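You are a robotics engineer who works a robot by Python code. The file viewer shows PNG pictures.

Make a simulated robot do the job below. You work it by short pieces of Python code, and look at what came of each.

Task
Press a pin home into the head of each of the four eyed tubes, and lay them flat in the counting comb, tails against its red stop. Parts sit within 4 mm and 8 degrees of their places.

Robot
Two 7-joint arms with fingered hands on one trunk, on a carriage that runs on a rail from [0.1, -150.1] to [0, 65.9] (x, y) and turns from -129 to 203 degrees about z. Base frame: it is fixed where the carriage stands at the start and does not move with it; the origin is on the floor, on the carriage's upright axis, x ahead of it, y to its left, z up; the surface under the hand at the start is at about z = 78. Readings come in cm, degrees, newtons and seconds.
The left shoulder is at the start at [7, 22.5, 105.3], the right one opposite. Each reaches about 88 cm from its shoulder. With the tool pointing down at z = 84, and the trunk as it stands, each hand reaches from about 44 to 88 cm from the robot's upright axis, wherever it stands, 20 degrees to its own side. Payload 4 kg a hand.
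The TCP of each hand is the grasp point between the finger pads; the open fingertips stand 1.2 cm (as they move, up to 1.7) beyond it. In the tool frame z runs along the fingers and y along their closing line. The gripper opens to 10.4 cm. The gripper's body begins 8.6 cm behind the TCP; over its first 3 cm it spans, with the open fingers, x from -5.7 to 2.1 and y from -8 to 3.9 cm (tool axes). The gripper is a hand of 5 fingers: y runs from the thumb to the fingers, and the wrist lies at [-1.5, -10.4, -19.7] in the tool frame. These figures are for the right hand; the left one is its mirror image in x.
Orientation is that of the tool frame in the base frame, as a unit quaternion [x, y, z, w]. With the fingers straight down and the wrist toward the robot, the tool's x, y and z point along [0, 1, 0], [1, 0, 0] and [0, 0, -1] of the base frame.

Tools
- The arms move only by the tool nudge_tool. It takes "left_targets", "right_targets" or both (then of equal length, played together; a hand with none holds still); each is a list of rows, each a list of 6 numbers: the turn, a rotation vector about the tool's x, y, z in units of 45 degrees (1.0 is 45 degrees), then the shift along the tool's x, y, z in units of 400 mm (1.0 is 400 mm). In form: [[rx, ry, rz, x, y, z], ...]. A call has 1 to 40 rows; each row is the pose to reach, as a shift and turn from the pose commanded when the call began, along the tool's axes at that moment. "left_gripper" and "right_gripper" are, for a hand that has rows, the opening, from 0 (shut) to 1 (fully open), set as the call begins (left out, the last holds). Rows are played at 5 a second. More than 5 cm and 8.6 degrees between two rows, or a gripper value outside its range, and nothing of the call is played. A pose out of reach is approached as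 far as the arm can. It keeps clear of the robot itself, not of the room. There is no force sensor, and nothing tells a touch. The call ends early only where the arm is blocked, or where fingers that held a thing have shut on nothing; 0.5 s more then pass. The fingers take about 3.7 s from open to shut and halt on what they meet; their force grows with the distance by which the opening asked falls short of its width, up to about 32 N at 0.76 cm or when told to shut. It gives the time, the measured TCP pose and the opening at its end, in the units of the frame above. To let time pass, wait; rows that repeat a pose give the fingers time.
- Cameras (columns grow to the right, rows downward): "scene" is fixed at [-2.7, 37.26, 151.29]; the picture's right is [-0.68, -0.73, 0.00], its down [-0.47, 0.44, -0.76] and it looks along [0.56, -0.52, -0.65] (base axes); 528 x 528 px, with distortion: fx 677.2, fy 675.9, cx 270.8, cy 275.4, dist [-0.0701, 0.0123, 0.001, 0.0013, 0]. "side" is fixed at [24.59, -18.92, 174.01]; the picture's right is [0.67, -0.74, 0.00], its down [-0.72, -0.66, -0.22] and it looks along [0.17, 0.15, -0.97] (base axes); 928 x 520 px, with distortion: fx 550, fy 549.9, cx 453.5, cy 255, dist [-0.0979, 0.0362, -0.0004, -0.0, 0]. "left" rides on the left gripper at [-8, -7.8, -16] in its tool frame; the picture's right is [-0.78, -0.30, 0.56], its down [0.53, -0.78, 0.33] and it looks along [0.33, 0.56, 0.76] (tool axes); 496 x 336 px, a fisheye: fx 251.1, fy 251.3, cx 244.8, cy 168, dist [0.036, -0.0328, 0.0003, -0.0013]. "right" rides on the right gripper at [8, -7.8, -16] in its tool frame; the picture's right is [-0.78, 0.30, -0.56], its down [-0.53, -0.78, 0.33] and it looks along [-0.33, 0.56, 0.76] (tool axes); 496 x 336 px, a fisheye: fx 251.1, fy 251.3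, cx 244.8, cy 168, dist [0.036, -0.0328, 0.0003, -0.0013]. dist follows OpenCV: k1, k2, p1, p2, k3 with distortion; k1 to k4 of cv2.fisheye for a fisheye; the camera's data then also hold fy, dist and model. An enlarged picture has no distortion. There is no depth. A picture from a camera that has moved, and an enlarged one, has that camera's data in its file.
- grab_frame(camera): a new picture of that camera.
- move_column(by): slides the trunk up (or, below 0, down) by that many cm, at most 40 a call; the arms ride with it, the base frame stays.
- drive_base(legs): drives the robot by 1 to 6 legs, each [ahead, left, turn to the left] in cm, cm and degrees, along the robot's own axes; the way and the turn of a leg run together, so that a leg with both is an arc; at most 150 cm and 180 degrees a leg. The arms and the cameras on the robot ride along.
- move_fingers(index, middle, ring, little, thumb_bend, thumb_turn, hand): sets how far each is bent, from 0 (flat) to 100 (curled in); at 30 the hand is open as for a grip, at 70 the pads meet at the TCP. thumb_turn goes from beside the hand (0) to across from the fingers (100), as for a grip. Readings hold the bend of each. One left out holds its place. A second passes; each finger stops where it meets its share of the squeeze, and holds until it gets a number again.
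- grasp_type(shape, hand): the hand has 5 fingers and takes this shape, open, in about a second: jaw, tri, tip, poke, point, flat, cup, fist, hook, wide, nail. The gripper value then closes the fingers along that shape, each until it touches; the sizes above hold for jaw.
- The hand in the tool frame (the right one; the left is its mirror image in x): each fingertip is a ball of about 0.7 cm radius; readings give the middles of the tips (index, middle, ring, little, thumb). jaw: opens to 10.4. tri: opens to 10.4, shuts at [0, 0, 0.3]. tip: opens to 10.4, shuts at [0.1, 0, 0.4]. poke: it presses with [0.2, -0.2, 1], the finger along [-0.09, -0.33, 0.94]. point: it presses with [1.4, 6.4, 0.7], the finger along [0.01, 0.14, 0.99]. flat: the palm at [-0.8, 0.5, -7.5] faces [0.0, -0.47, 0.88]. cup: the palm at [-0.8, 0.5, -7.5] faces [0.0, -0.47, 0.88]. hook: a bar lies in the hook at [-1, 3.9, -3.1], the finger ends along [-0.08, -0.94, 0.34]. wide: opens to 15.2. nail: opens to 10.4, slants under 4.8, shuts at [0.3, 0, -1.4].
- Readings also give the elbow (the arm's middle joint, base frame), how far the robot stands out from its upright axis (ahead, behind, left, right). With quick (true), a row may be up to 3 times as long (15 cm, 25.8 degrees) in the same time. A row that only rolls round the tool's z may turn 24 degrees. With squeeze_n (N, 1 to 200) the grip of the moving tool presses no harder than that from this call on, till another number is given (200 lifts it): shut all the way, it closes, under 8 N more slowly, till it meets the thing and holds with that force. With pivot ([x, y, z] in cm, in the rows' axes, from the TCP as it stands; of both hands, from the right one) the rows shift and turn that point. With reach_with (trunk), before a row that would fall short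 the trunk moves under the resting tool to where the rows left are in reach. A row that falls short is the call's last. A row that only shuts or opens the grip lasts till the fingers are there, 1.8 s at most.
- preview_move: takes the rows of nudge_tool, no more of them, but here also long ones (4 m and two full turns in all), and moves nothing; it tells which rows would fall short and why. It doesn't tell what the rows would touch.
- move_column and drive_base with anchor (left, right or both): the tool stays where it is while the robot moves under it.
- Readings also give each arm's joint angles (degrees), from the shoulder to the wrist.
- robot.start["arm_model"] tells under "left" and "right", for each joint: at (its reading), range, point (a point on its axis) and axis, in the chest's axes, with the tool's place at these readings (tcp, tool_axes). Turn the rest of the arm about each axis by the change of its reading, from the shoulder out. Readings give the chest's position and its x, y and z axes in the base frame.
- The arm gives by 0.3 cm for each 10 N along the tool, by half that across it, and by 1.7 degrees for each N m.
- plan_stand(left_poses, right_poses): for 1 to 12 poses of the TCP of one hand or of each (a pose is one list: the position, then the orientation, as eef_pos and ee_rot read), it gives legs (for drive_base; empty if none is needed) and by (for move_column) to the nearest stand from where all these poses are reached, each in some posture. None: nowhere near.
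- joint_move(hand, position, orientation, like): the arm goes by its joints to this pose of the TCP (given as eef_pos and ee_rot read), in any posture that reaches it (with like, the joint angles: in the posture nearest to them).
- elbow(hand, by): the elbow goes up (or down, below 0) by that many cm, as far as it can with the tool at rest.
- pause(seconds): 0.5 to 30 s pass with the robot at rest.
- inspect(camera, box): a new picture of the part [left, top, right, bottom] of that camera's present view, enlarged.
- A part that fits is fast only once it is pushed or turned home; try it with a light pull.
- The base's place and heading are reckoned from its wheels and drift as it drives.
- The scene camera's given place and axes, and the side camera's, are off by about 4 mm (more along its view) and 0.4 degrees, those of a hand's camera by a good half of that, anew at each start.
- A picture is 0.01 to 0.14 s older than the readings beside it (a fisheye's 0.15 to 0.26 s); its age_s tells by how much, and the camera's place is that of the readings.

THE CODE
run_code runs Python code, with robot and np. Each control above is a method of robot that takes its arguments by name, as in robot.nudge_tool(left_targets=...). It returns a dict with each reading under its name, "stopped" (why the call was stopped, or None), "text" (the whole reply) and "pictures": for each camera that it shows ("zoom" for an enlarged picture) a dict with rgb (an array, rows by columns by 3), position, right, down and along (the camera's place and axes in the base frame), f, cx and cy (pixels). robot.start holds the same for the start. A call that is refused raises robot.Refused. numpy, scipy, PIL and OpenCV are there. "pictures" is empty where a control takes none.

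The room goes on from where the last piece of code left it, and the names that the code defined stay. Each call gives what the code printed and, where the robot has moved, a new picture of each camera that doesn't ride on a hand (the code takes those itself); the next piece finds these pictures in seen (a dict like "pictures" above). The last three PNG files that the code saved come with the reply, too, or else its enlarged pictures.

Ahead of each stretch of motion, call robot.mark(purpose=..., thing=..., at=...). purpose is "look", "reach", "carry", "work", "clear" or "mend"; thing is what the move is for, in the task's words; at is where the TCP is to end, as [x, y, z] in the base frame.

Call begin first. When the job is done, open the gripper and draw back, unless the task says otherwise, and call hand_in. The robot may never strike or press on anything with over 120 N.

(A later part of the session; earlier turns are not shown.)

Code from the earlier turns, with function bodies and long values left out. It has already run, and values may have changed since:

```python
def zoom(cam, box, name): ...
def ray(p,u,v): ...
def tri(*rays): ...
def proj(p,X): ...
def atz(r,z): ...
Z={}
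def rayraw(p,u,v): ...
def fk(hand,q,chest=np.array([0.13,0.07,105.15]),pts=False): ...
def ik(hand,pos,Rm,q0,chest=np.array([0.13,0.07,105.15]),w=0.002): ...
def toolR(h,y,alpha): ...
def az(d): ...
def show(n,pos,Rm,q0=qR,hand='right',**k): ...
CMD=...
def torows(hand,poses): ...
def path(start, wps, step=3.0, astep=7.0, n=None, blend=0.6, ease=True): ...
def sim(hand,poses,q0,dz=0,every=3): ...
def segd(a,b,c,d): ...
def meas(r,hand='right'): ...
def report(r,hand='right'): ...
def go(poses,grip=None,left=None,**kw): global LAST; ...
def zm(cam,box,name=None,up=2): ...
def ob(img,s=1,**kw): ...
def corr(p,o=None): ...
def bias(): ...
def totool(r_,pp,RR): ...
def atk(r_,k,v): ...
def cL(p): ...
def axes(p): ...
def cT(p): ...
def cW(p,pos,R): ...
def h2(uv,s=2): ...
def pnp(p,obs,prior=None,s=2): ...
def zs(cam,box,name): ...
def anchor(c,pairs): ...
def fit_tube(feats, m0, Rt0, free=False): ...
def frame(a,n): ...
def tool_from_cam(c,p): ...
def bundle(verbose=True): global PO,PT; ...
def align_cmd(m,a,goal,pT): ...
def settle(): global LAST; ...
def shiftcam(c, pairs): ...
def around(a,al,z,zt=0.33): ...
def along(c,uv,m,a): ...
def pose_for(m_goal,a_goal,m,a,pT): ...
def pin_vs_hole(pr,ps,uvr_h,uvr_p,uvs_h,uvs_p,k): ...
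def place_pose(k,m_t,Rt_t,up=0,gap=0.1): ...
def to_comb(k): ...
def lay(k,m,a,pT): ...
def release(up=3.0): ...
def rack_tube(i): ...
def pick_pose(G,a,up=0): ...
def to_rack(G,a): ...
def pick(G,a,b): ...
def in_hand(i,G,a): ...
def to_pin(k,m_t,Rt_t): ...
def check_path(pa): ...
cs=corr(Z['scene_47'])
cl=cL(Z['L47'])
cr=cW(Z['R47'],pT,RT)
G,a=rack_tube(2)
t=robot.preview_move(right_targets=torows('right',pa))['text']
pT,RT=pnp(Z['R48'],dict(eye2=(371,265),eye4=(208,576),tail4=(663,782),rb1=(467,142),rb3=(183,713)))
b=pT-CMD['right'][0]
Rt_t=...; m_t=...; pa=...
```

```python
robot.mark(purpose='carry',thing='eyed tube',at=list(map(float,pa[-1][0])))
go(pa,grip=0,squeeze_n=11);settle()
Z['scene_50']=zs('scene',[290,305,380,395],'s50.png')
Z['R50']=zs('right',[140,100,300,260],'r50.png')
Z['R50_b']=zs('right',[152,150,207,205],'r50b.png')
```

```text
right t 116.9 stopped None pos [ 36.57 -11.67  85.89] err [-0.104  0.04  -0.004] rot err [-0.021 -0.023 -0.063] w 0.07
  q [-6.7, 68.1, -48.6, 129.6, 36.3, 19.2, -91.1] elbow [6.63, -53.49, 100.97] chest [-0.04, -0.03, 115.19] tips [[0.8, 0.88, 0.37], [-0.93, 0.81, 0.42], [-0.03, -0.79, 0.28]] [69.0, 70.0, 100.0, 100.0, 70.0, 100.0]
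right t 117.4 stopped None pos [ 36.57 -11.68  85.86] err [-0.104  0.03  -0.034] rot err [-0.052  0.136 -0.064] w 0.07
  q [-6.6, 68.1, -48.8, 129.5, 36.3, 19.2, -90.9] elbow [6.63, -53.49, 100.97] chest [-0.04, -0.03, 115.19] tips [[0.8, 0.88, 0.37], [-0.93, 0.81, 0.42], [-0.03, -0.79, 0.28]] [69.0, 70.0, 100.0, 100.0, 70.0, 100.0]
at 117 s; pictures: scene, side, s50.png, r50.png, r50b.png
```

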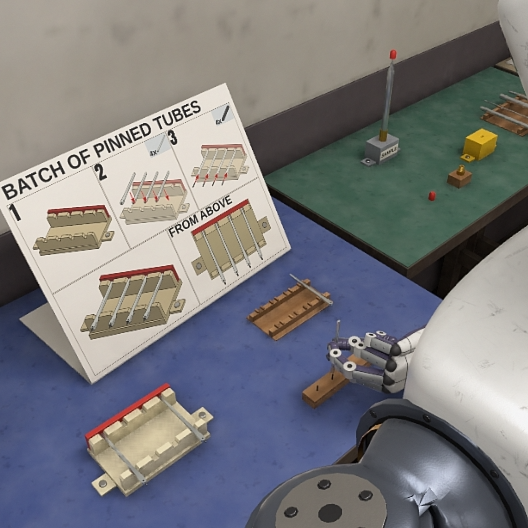

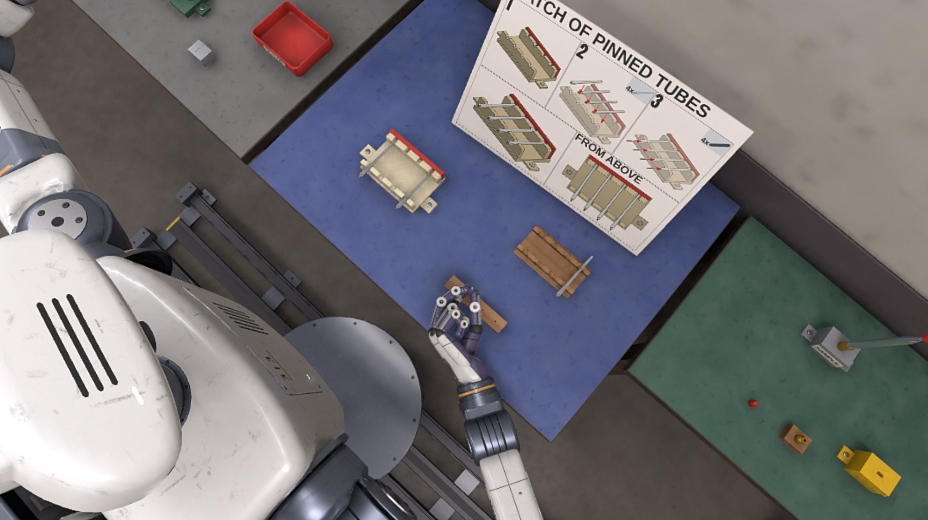

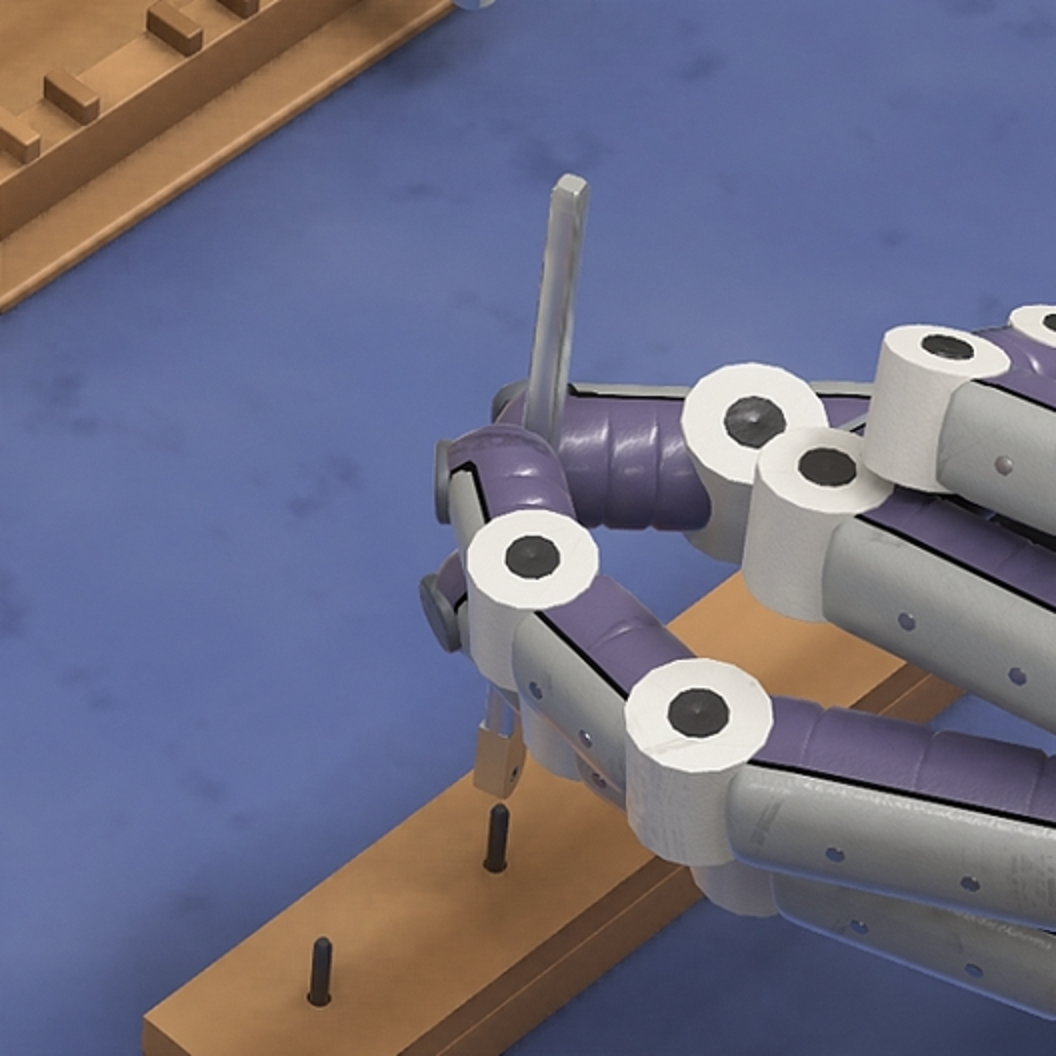

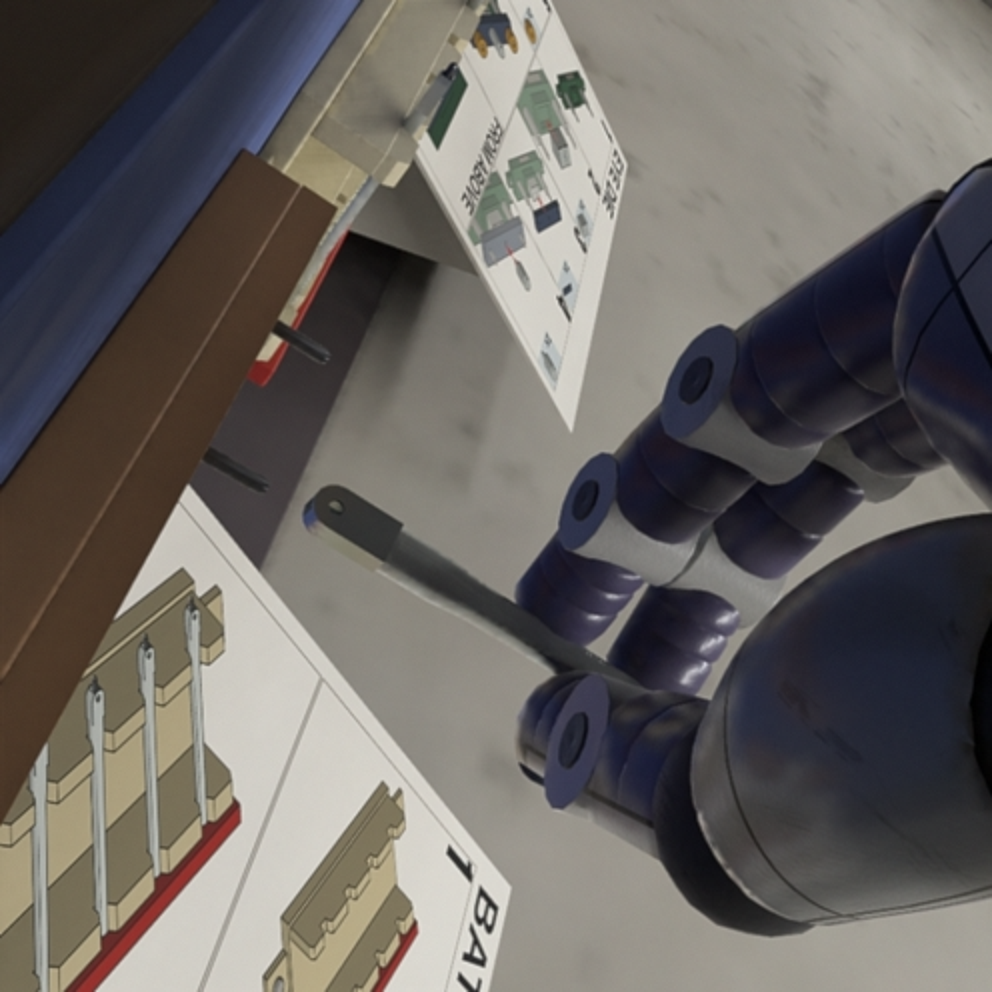

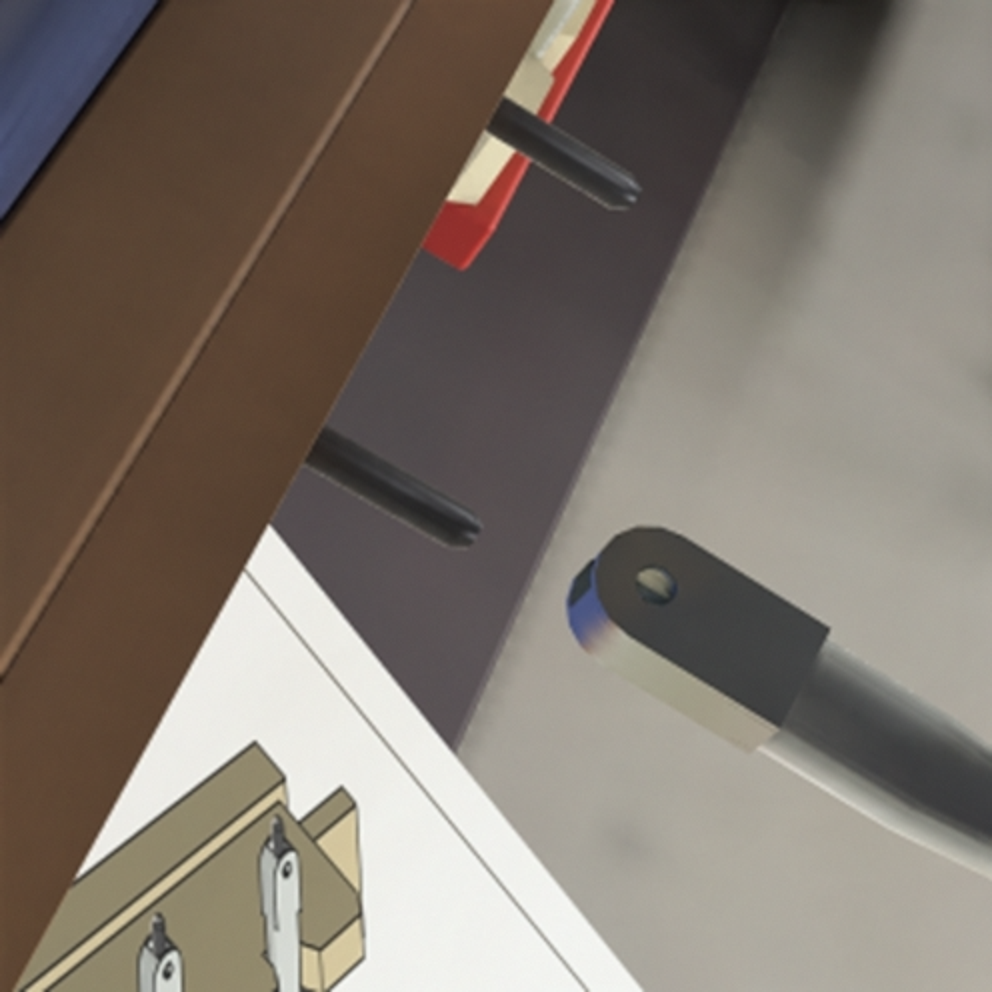

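```python
Z['scene_50b']=zs('scene',[312,355,352,395],'s50b.png')
pT,RT=pnp(Z['R50'],dict(tip2=(267,488),tip1=(328,358),redR=(263,386),c2=(336,207)))
cr=shiftcam(cW(Z['R50_b'],pT,RT),[(PT['tip2'],(477,536))])
cr0=shiftcam(cW(Z['R50'],pT,RT),[(PT['tip2'],(267,488))])
cs2=shiftcam(corr(Z['scene_50']),[(PT['tip2'],(500,808)),(PT['h2'],(495,864)),(PT['tip1'],(323,942)),(PT['h1'],(319,998))])
FR=[('eye',-1,(656,585)),('cor',(-1,1),(831,629)),('cor',(-1,-1),(781,728)),('cor',(1,-1),(751,753))]
feats=[(cr,)+f for f in FR]+[(cr0,'line',0,(490,618)),(cs2,'tail',0,(571,183)),(cs2,'eye',-1,(514,773)),(cs2,'cor',(1,1),(479,727)),(cs2,'cor',(-1,1),(506,738))]
m,Rt=fit_tube(feats,PT['tip2']+[0,0,.5],frame([0,0,1],az(20)))
print(m-PT['tip2'], pT-CMD['right'][0]);print('in hand',RT.T@(m-pT),RT.T@Rt[:,0],' expected',m_t,Rt_t[:,0])
```

```text
pnp [ 0.116 -0.002 -0.066  0.065  0.086  0.022] res 0.43565754398142076
shift [ 0.     0.003 -0.018] [array([0., 0.])]
shift [-0.002  0.002 -0.006] [array([0., 0.])]
shift [-0.007  0.007 -0.008] [array([-0.2,  0.1]), array([-0.1, -0.4]), array([0. , 0.2]), array([ 0.1, -0.3])]
res [-0.3  0.1 -0.5  0.9 -0.1 -0.4  0.  -0.4  3.  -0.1 -0.7 -0.6  0.2 -0.1 -1.   1.1 -0.4] 
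mouth [ 36.997 -11.402  81.233] axis [ 0.004 -0.039  0.999] n [0.951 0.309 0.008]
[-0.04   0.169  0.568] [ 0.116 -0.002 -0.066]
in hand [4.582 0.203 0.474] [-0.998 -0.036 -0.047]  expected [4.635 0.06  0.492] [-0.999  0.    -0.035]
at 117 s; pictures: s50b.png
```

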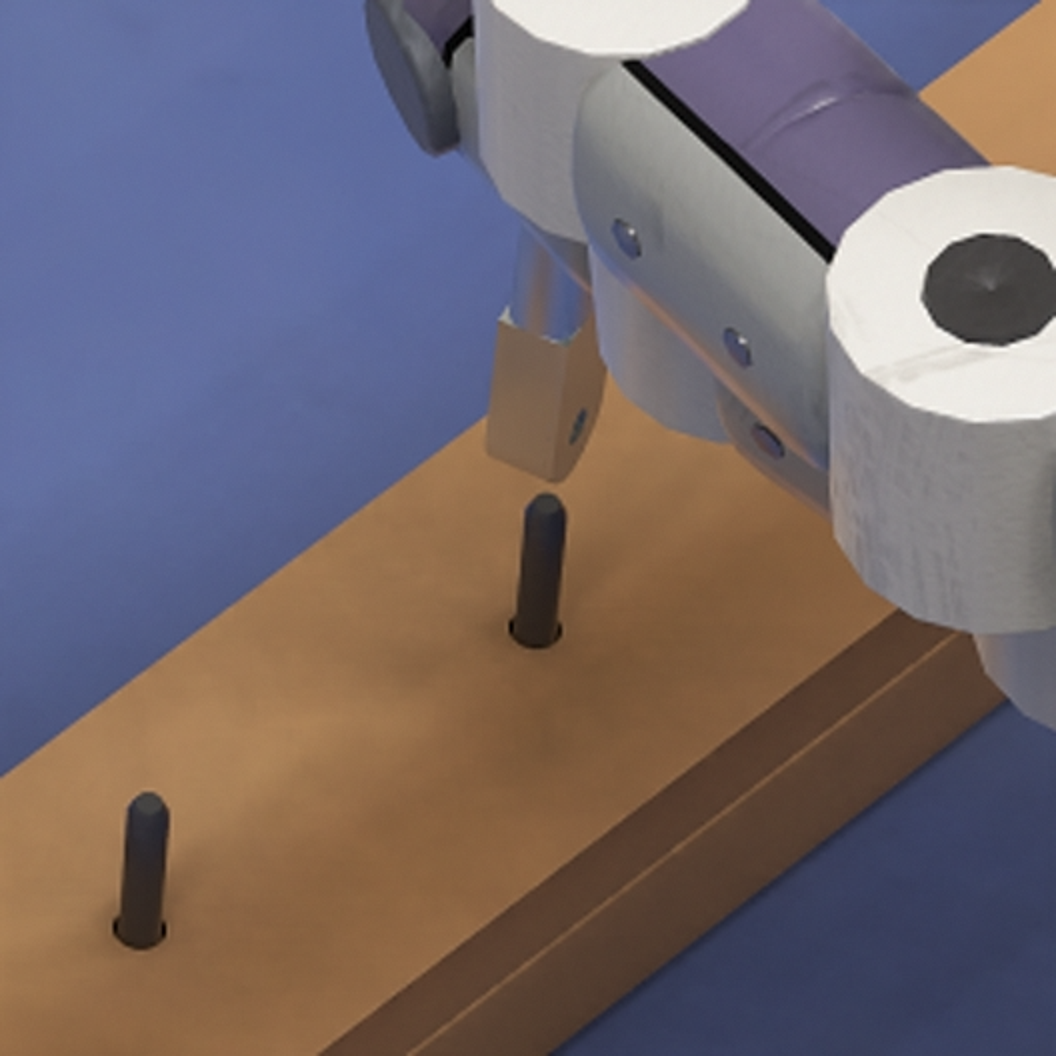

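```python
cs=shiftcam(corr(Z['scene_50b']),[(PT['tip2'],(546,503)),(PT['h2'],(535,630)),(PT['tip1'],(148,803)),(PT['h1'],(139,930))])
m,Rt=fit_tube(feats+[(cs,'cor',(1,1),(499,319)),(cs,'cor',(-1,1),(567,346)),(cs,'eye',-1,(578,426))],m,Rt)
print(m-PT['tip2'])
m_t=RT.T@(m-pT);Rt_t=RT.T@Rt
pn,Rn=align_cmd(m,Rt[:,0],PT['tip2']+[0.01,0.03,0.12],pT)
robot.mark(purpose='work',thing='pin into the head of the eyed tube',at=list(map(float,pn)))
go([(pn+[0,0,0.12],Rn),(pn,Rn)]);settle()
Z['scene_51']=zs('scene',[312,355,352,395],'s51.png')
Z['R51']=zs('right',[140,100,300,260],'r51.png')
Z['R51_b']=zs('right',[152,150,207,205],'r51b.png')
```

```text
shift [ 0.001  0.004 -0.002] [array([-0.4, -0. ]), array([ 0.1, -0.5]), array([-0.2, -0. ]), array([-0.1, -0.5])]
res [-0.3  0.  -0.4  0.7 -0.2 -0.4 -0.  -0.6  3.1 -0.2 -0.6 -0.1  0.3  0.3 -0.8  1.6 -0.2  0.5 -0.4 -0.3 -0.4 -0.6  0. ] 
mouth [ 36.988 -11.409  81.23 ] axis [ 0.005 -0.038  0.999] n [0.949 0.315 0.007]
[-0.049  0.162  0.565]
right t 118.2 stopped None pos [ 36.59 -11.7   85.44] err [-0.118 -0.032 -0.016] rot err [-0.072 -0.159 -0.021] w 0.07
  q [-7.2, 67.8, -48.1, 129.7, 36.1, 17.2, -92.5] elbow [6.38, -53.46, 100.93] chest [-0.04, -0.03, 115.19] tips [[0.8, 0.88, 0.37], [-0.93, 0.81, 0.42], [-0.03, -0.79, 0.28]] [69.0, 70.0, 100.0, 100.0, 70.0, 100.0]
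right t 118.7 stopped None pos [ 36.6  -11.7   85.43] err [-0.108 -0.032 -0.026] rot err [-0.072 -0.159 -0.021] w 0.07
  q [-7.2, 67.8, -48.1, 129.7, 36.1, 17.2, -92.5] elbow [6.38, -53.46, 100.93] chest [-0.04, -0.03, 115.19] tips [[0.8, 0.88, 0.37], [-0.93, 0.81, 0.42], [-0.03, -0.79, 0.28]] [69.0, 70.0, 100.0, 100.0, 70.0, 100.0]
at 119 s; pictures: scene, side, s51.png, r51.png, r51b.png
```

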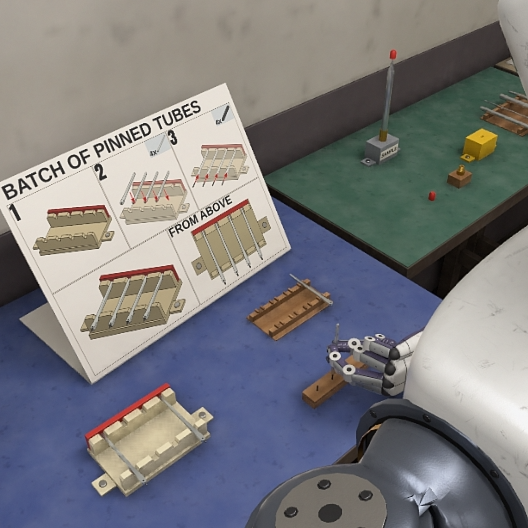

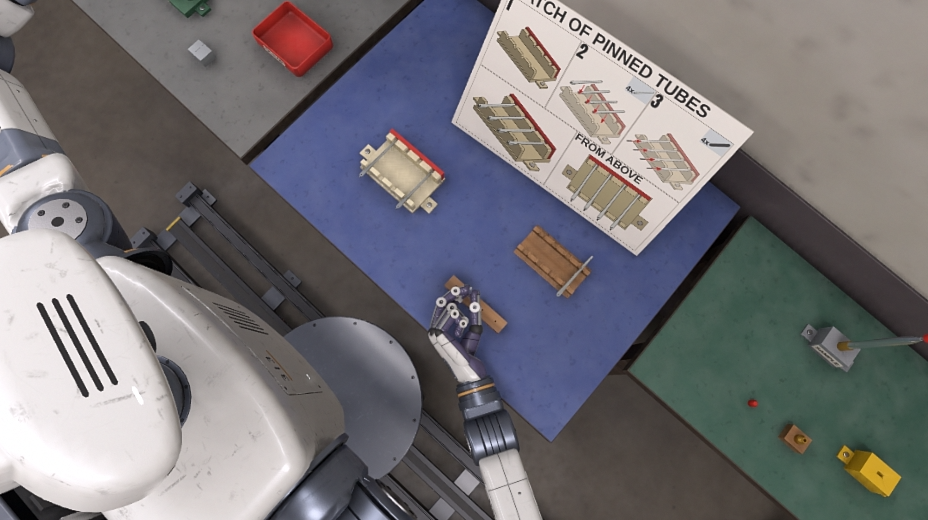

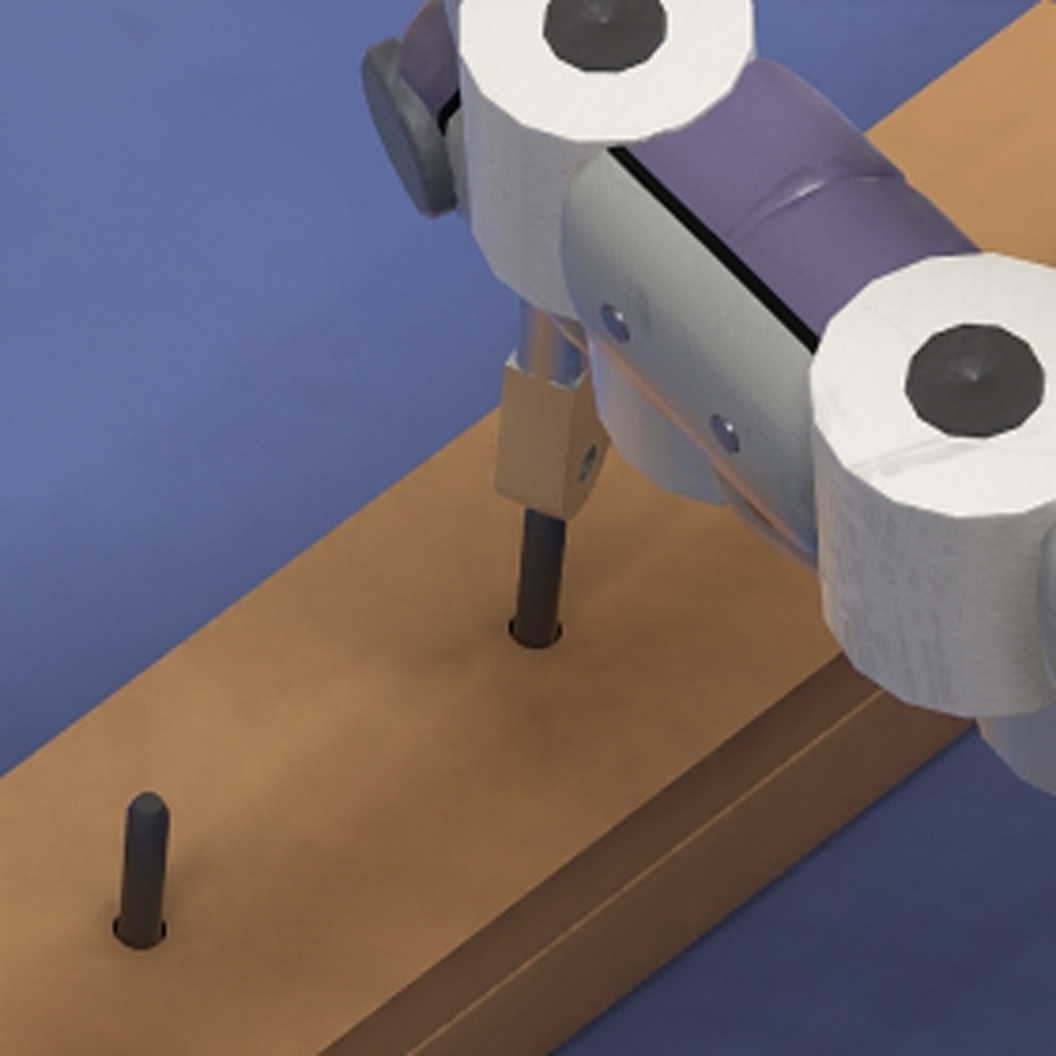

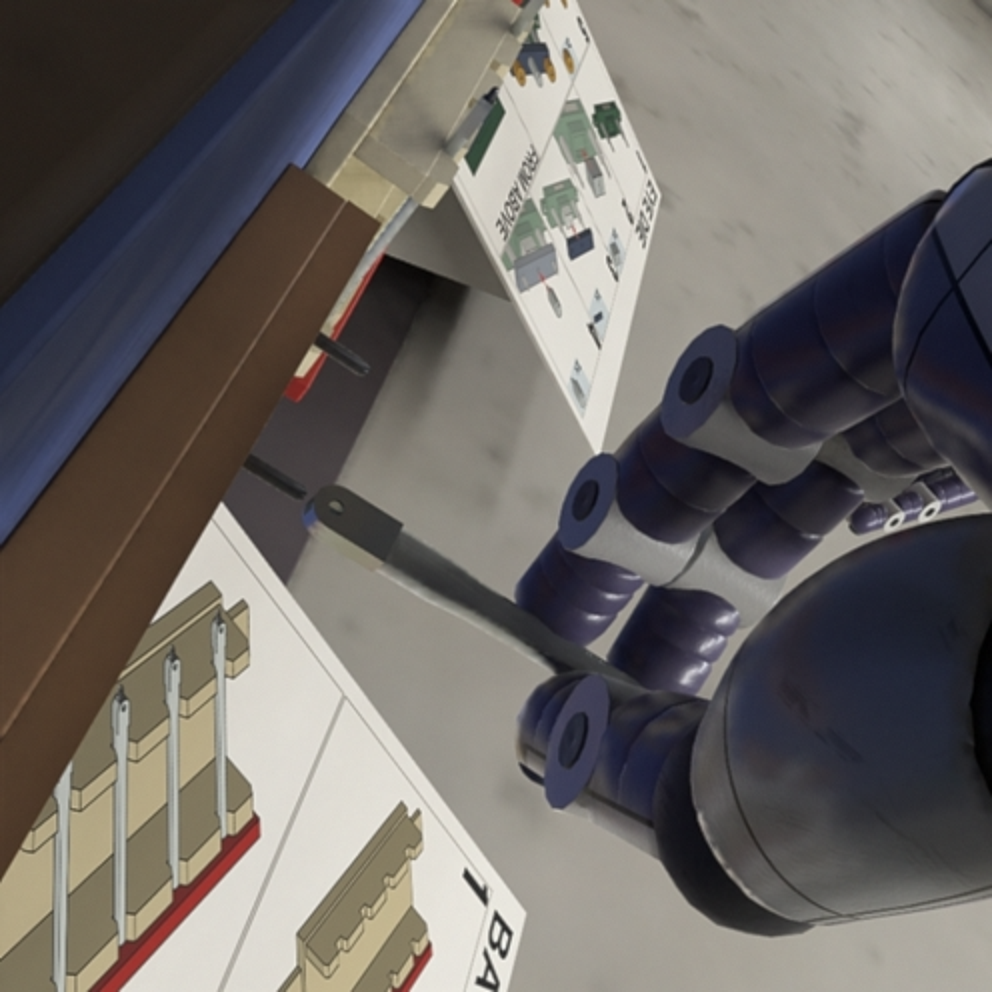

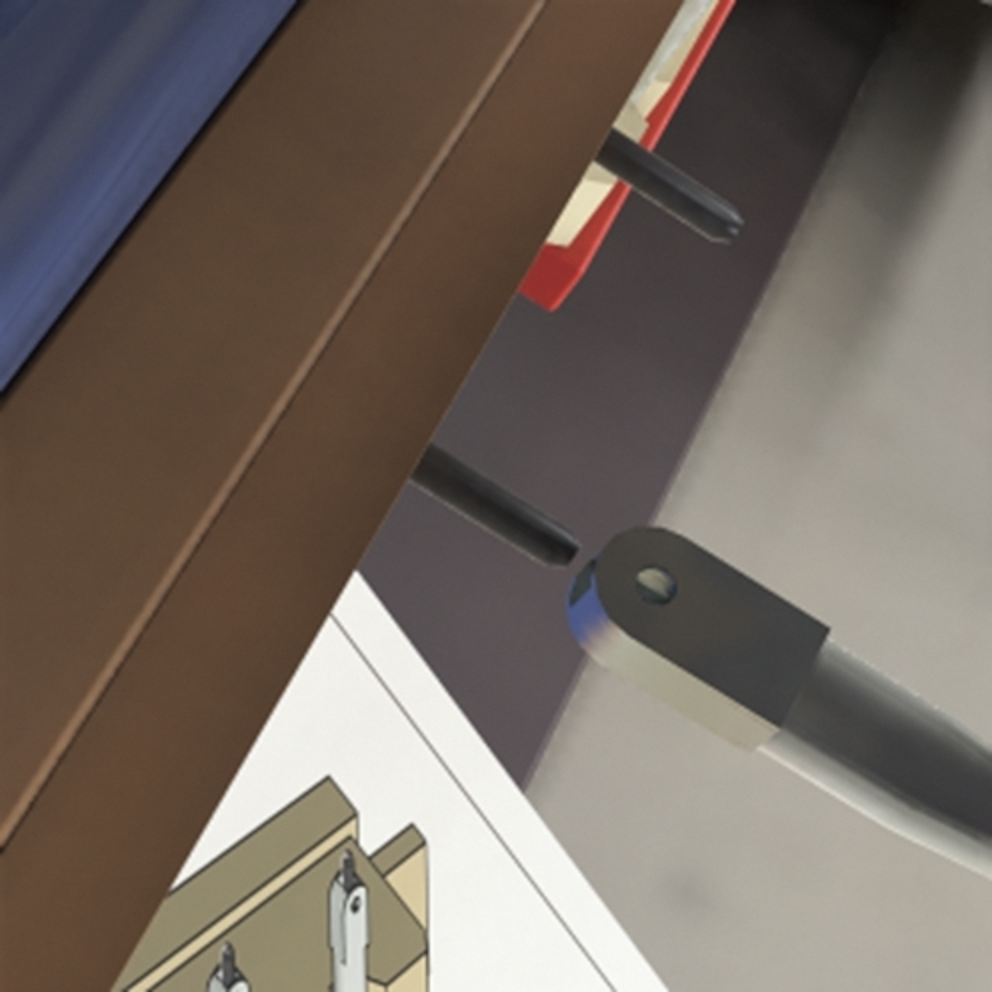

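```python
pT,RT=pnp(Z['R51'],dict(tip2=(304,495),tip1=(367,371),redR=(297,402),c2=(380,221)))
cr=shiftcam(cW(Z['R51_b'],pT,RT),[(PT['tip2'],(573,555))])
cr0=shiftcam(cW(Z['R51'],pT,RT),[(PT['tip2'],(304,495))])
m,Rt=fit_tube([(cr,)+f for f in FR]+[(cr0,'line',0,(490,620)),(cs,'cor',(1,1),(506,364)),(cs,'cor',(-1,1),(574,390)),(cs,'eye',-1,(588,463))],pT+RT@m_t,RT@Rt_t)
d=m-PT['tip2'];print(d)
if np.linalg.norm(d[:2])<0.1:
    p0,R1=CMD['right'];P3=p0-np.r_[0.7*d[:2],d[2]-0.13]
    robot.mark(purpose='work',thing='pin into the head of the eyed tube',at=list(map(float,P3-[0,0,1.55])))
    go([(P3-[0,0,z],R1) for z in (0.08,0.22,0.4,0.6)])
    Z['scene_52']=zs('scene',[312,355,352,395],'s52.png')
    Z['R52_b']=zs('right',[152,150,207,205],'r52b.png')
```

```text
pnp [ 0.151  0.021 -0.08   0.061 -0.07   0.047] res 0.41798220842036926
shift [-0.001  0.003 -0.012] [array([ 0., -0.])]
shift [-0.     0.     0.001] [array([-0., -0.])]
res [ 0.3 -0.4  0.2  1.4 -0.4  0.6 -0.6 -0.3  2.9  0.3 -0.2 -0.4 -0.6  0.2  1.1] 
mouth [ 37.016 -11.583  80.764] axis [ 0.015 -0.002  1.   ] n [ 0.944  0.328 -0.014]
[-0.021 -0.011  0.1  ]
right t 119.8 stopped None pos [ 36.82 -11.68  85.12] err [ 0.097 -0.02   0.234] rot err [ 0.053 -0.379  0.078] w 0.12
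  q [-6.8, 67.3, -48.7, 129.0, 35.4, 17.8, -92.2] elbow [6.36, -53.14, 100.55] chest [-0.08, -0.01, 115.2] tips [[0.9, 0.75, 0.44], [-0.98, 0.65, 0.39], [-0.07, -0.8, 0.32]] [70.0, 69.0, 100.0, 100.0, 70.0, 100.0]
at 120 s; pictures: scene, side, s52.png, r52b.png
```

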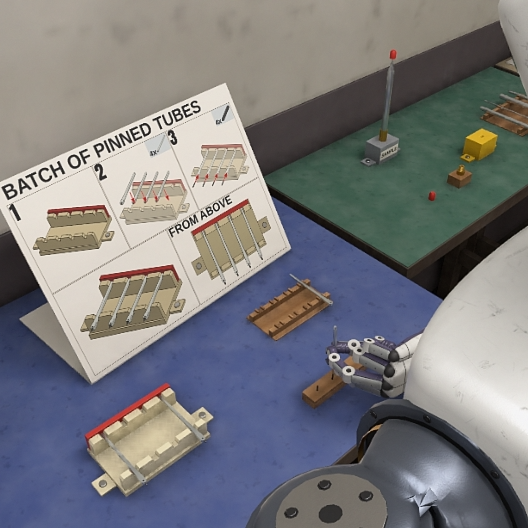

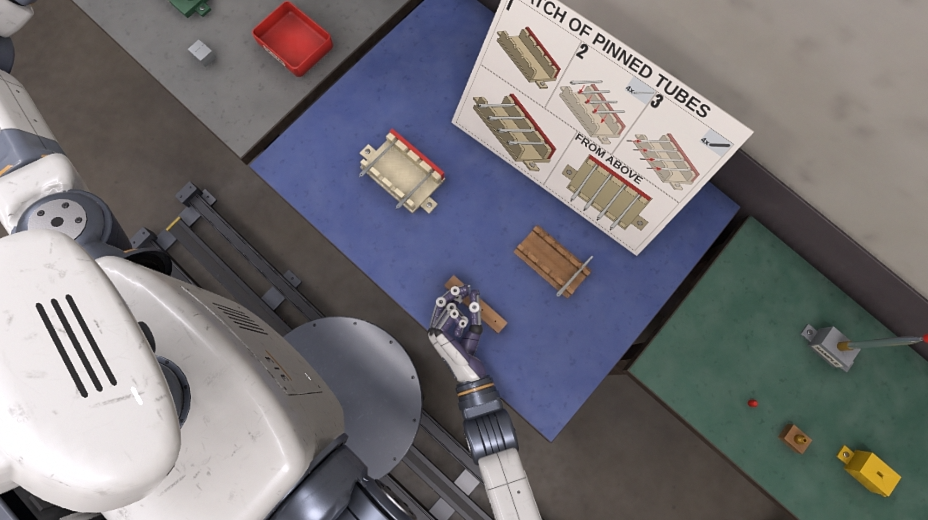

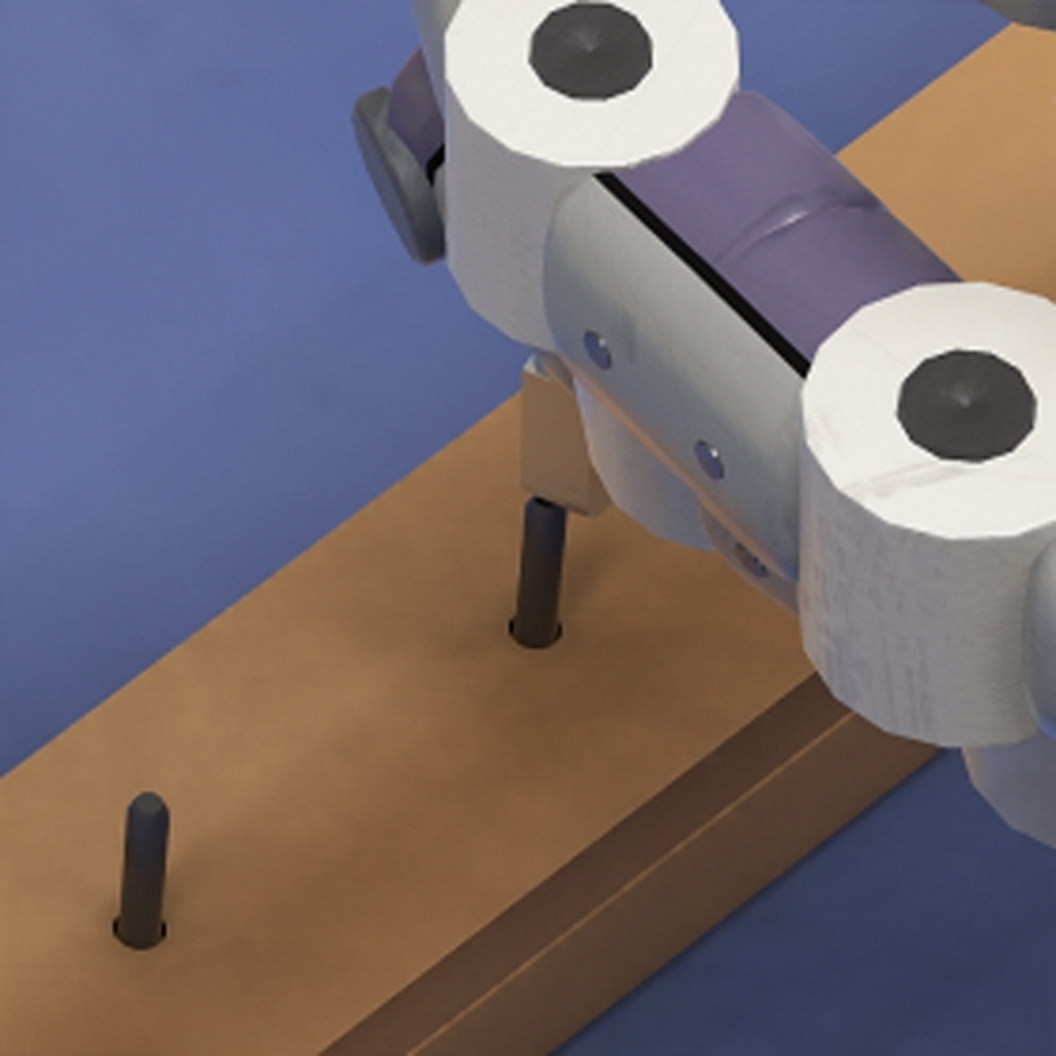

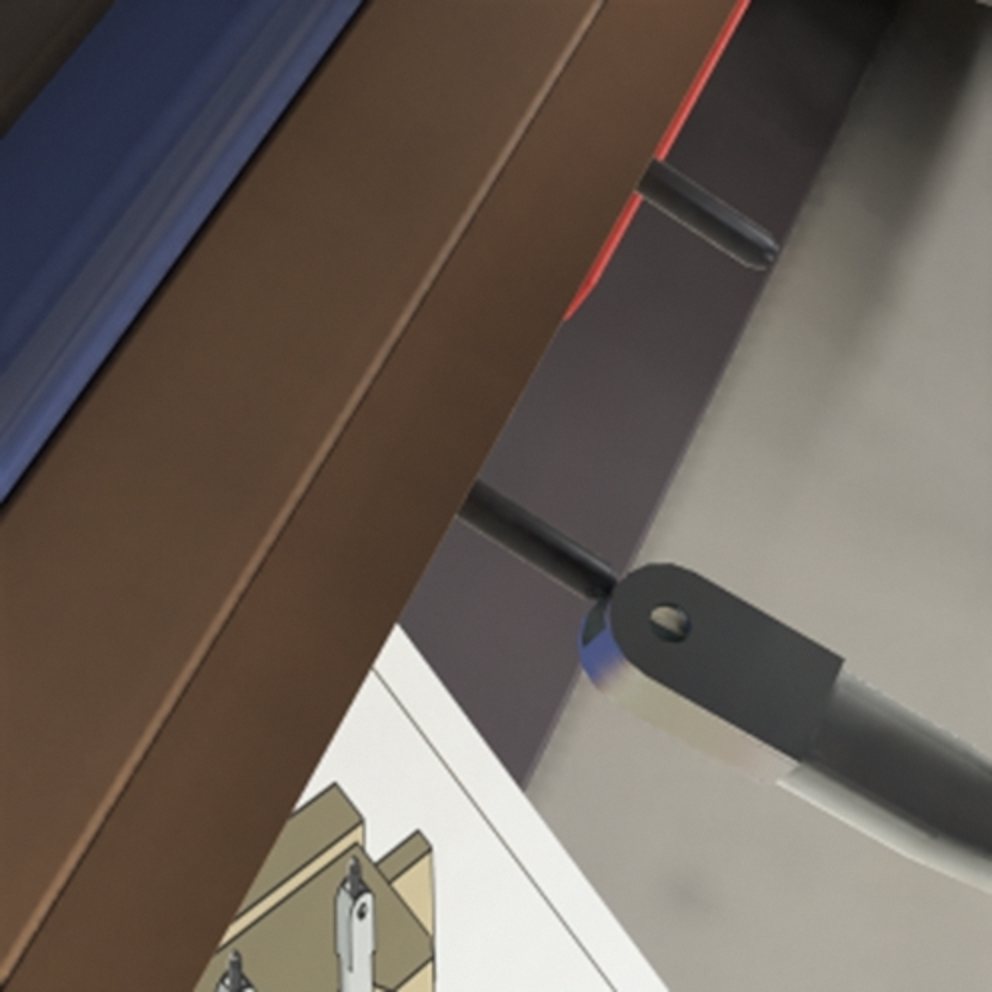

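```python
Z['R52']=zs('right',[140,100,300,260],'r52.png')
pT2=CMD['right'][0]+[0.15,0.02,0.2];RT2=RT
cr=shiftcam(cW(Z['R52_b'],pT2,RT2),[(PT['tip2'],(617,591))])
m,Rt=fit_tube([(cr,'eye',-1,(670,622)),(cr,'cor',(-1,1),(845,660)),(cr,'cor',(-1,-1),(801,763)),(cr,'cor',(1,-1),(771,788)),(cs,'cor',(1,1),(523,369))],pT+RT@m_t,RT@Rt_t)
d=m-PT['tip2'];print(d,Rt.T@d)
Z['R52_c']=zs('right',[176,172,200,196],'r52c.png')
Z['L52']=zs('left',[430,245,446,261],'l52.png')
```

```text
shift [-0.033  0.03  -0.   ] [array([0., 0.])]
res [-0.3  0.3  0.5  1.3  0.1 -0.9 -0.2  0.1 -0.1  0.7] 
mouth [ 37.033 -11.732  80.632] axis [-0.023  0.024  0.999] n [0.96  0.28  0.015]
[-0.004 -0.161 -0.032] [-0.036 -0.05  -0.152]
at 120 s; pictures: r52.png, r52c.png, l52.png
```

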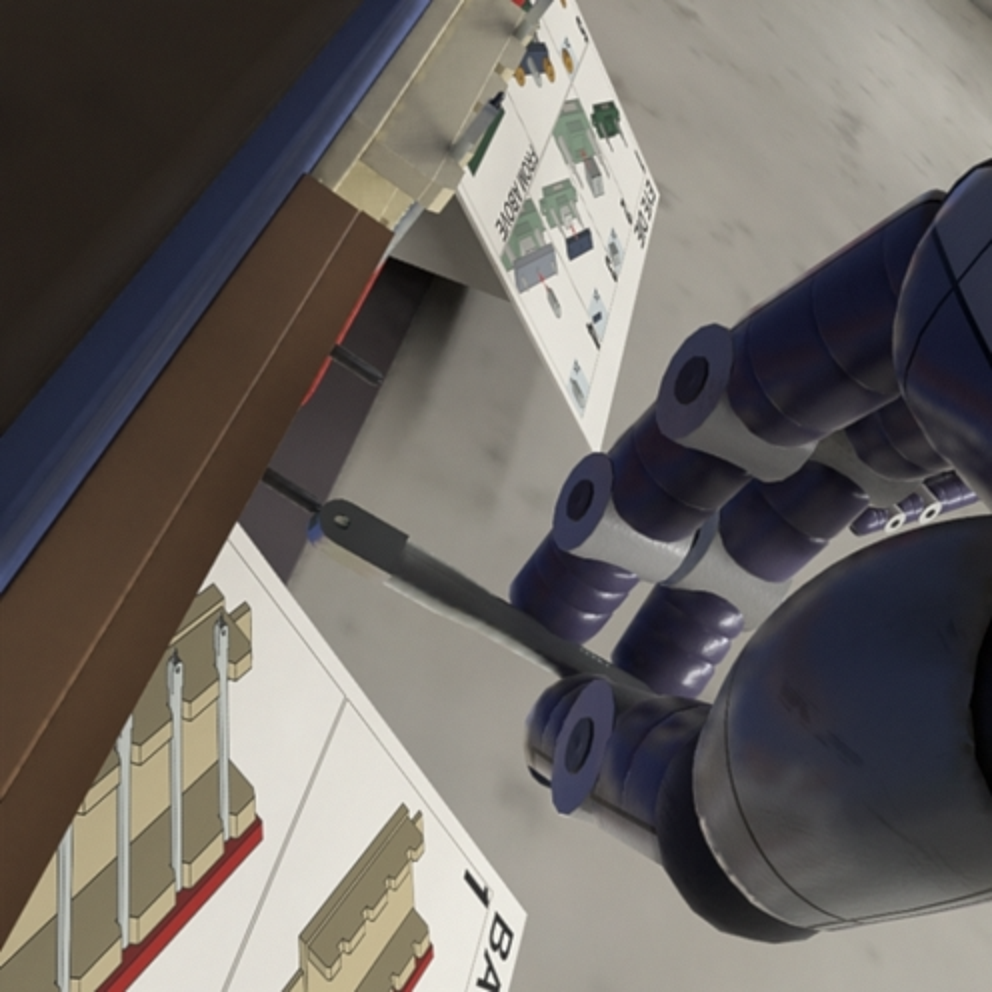

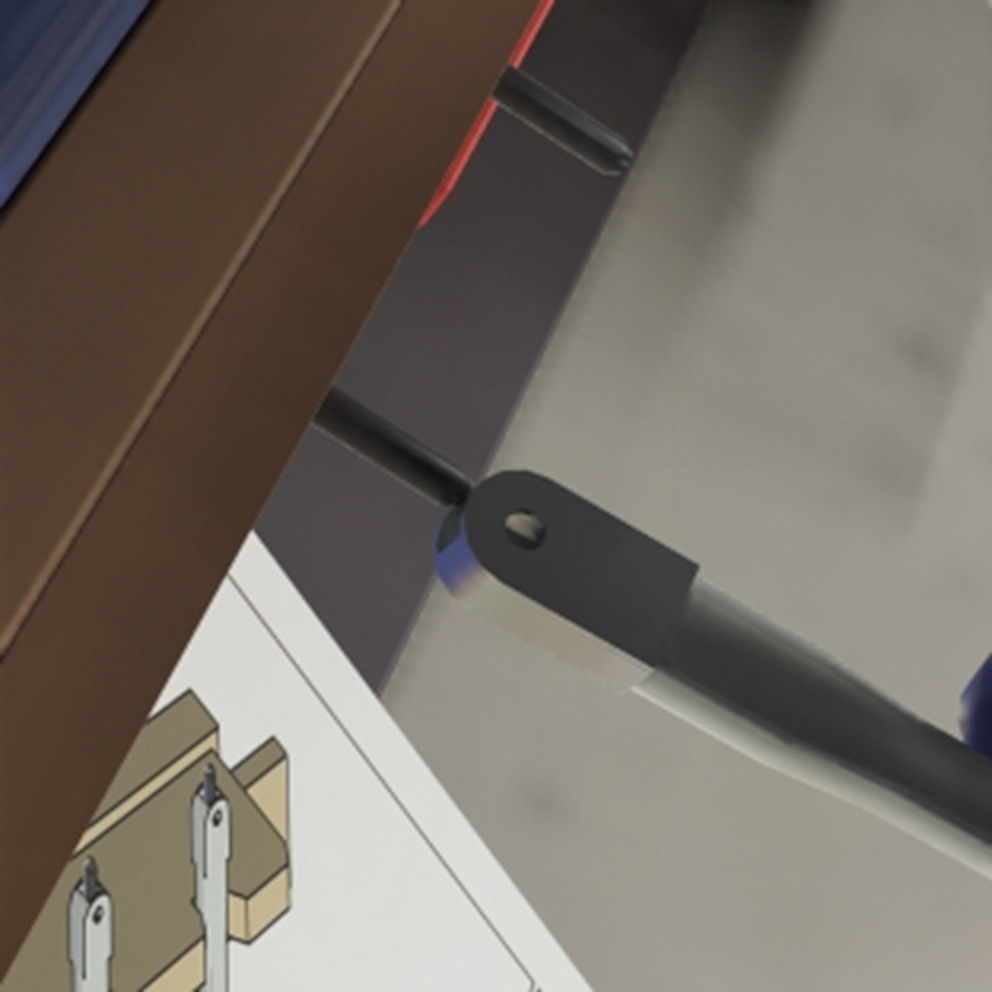

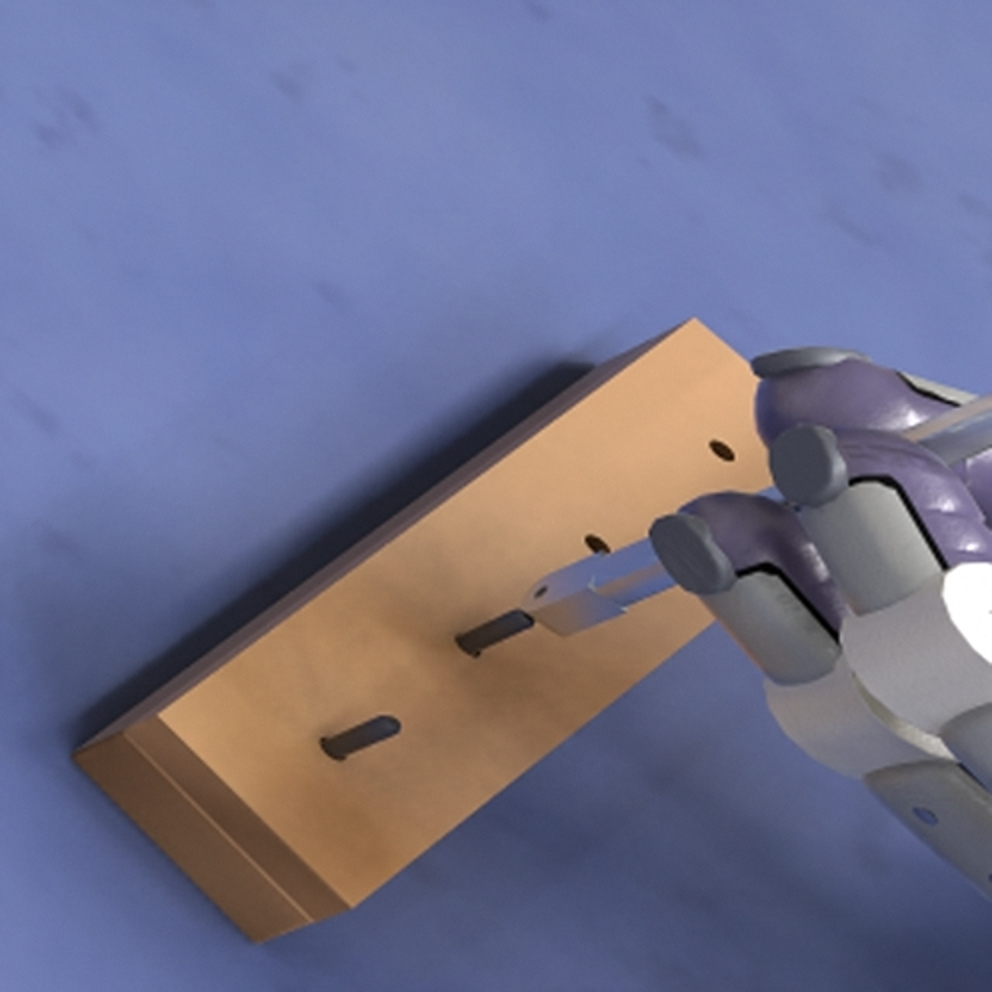

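```python
robot.mark(purpose='mend',thing='pin into the head of the eyed tube',at=list(map(float,P3+[0,0.06,-0.45])))
go([(P3+np.array(d),R1) for d in ([0,0.04,-0.35],[0,0.08,-0.18],[0,0.08,-0.08],[0,0.07,-0.16],[0,0.06,-0.3],[0,0.06,-0.45])])
Z['scene_53']=zs('scene',[312,355,352,395],'s53.png')
Z['R53_b']=zs('right',[152,150,207,205],'r53b.png')
```

```text
right t 121.3 stopped None pos [ 36.7  -11.58  85.02] err [-0.023  0.02  -0.016] rot err [-0.249 -0.109 -0.005] w 0.03
  q [-7.0, 67.3, -48.5, 129.1, 35.5, 17.3, -92.2] elbow [6.41, -53.25, 100.46] chest [-0.04, -0.03, 115.19] tips [[0.9, 0.75, 0.44], [-0.94, 0.66, 0.33], [0.07, -0.79, 0.27]] [70.0, 70.0, 100.0, 100.0, 70.0, 100.0]
at 121 s; pictures: scene, side, s53.png, r53b.png
```

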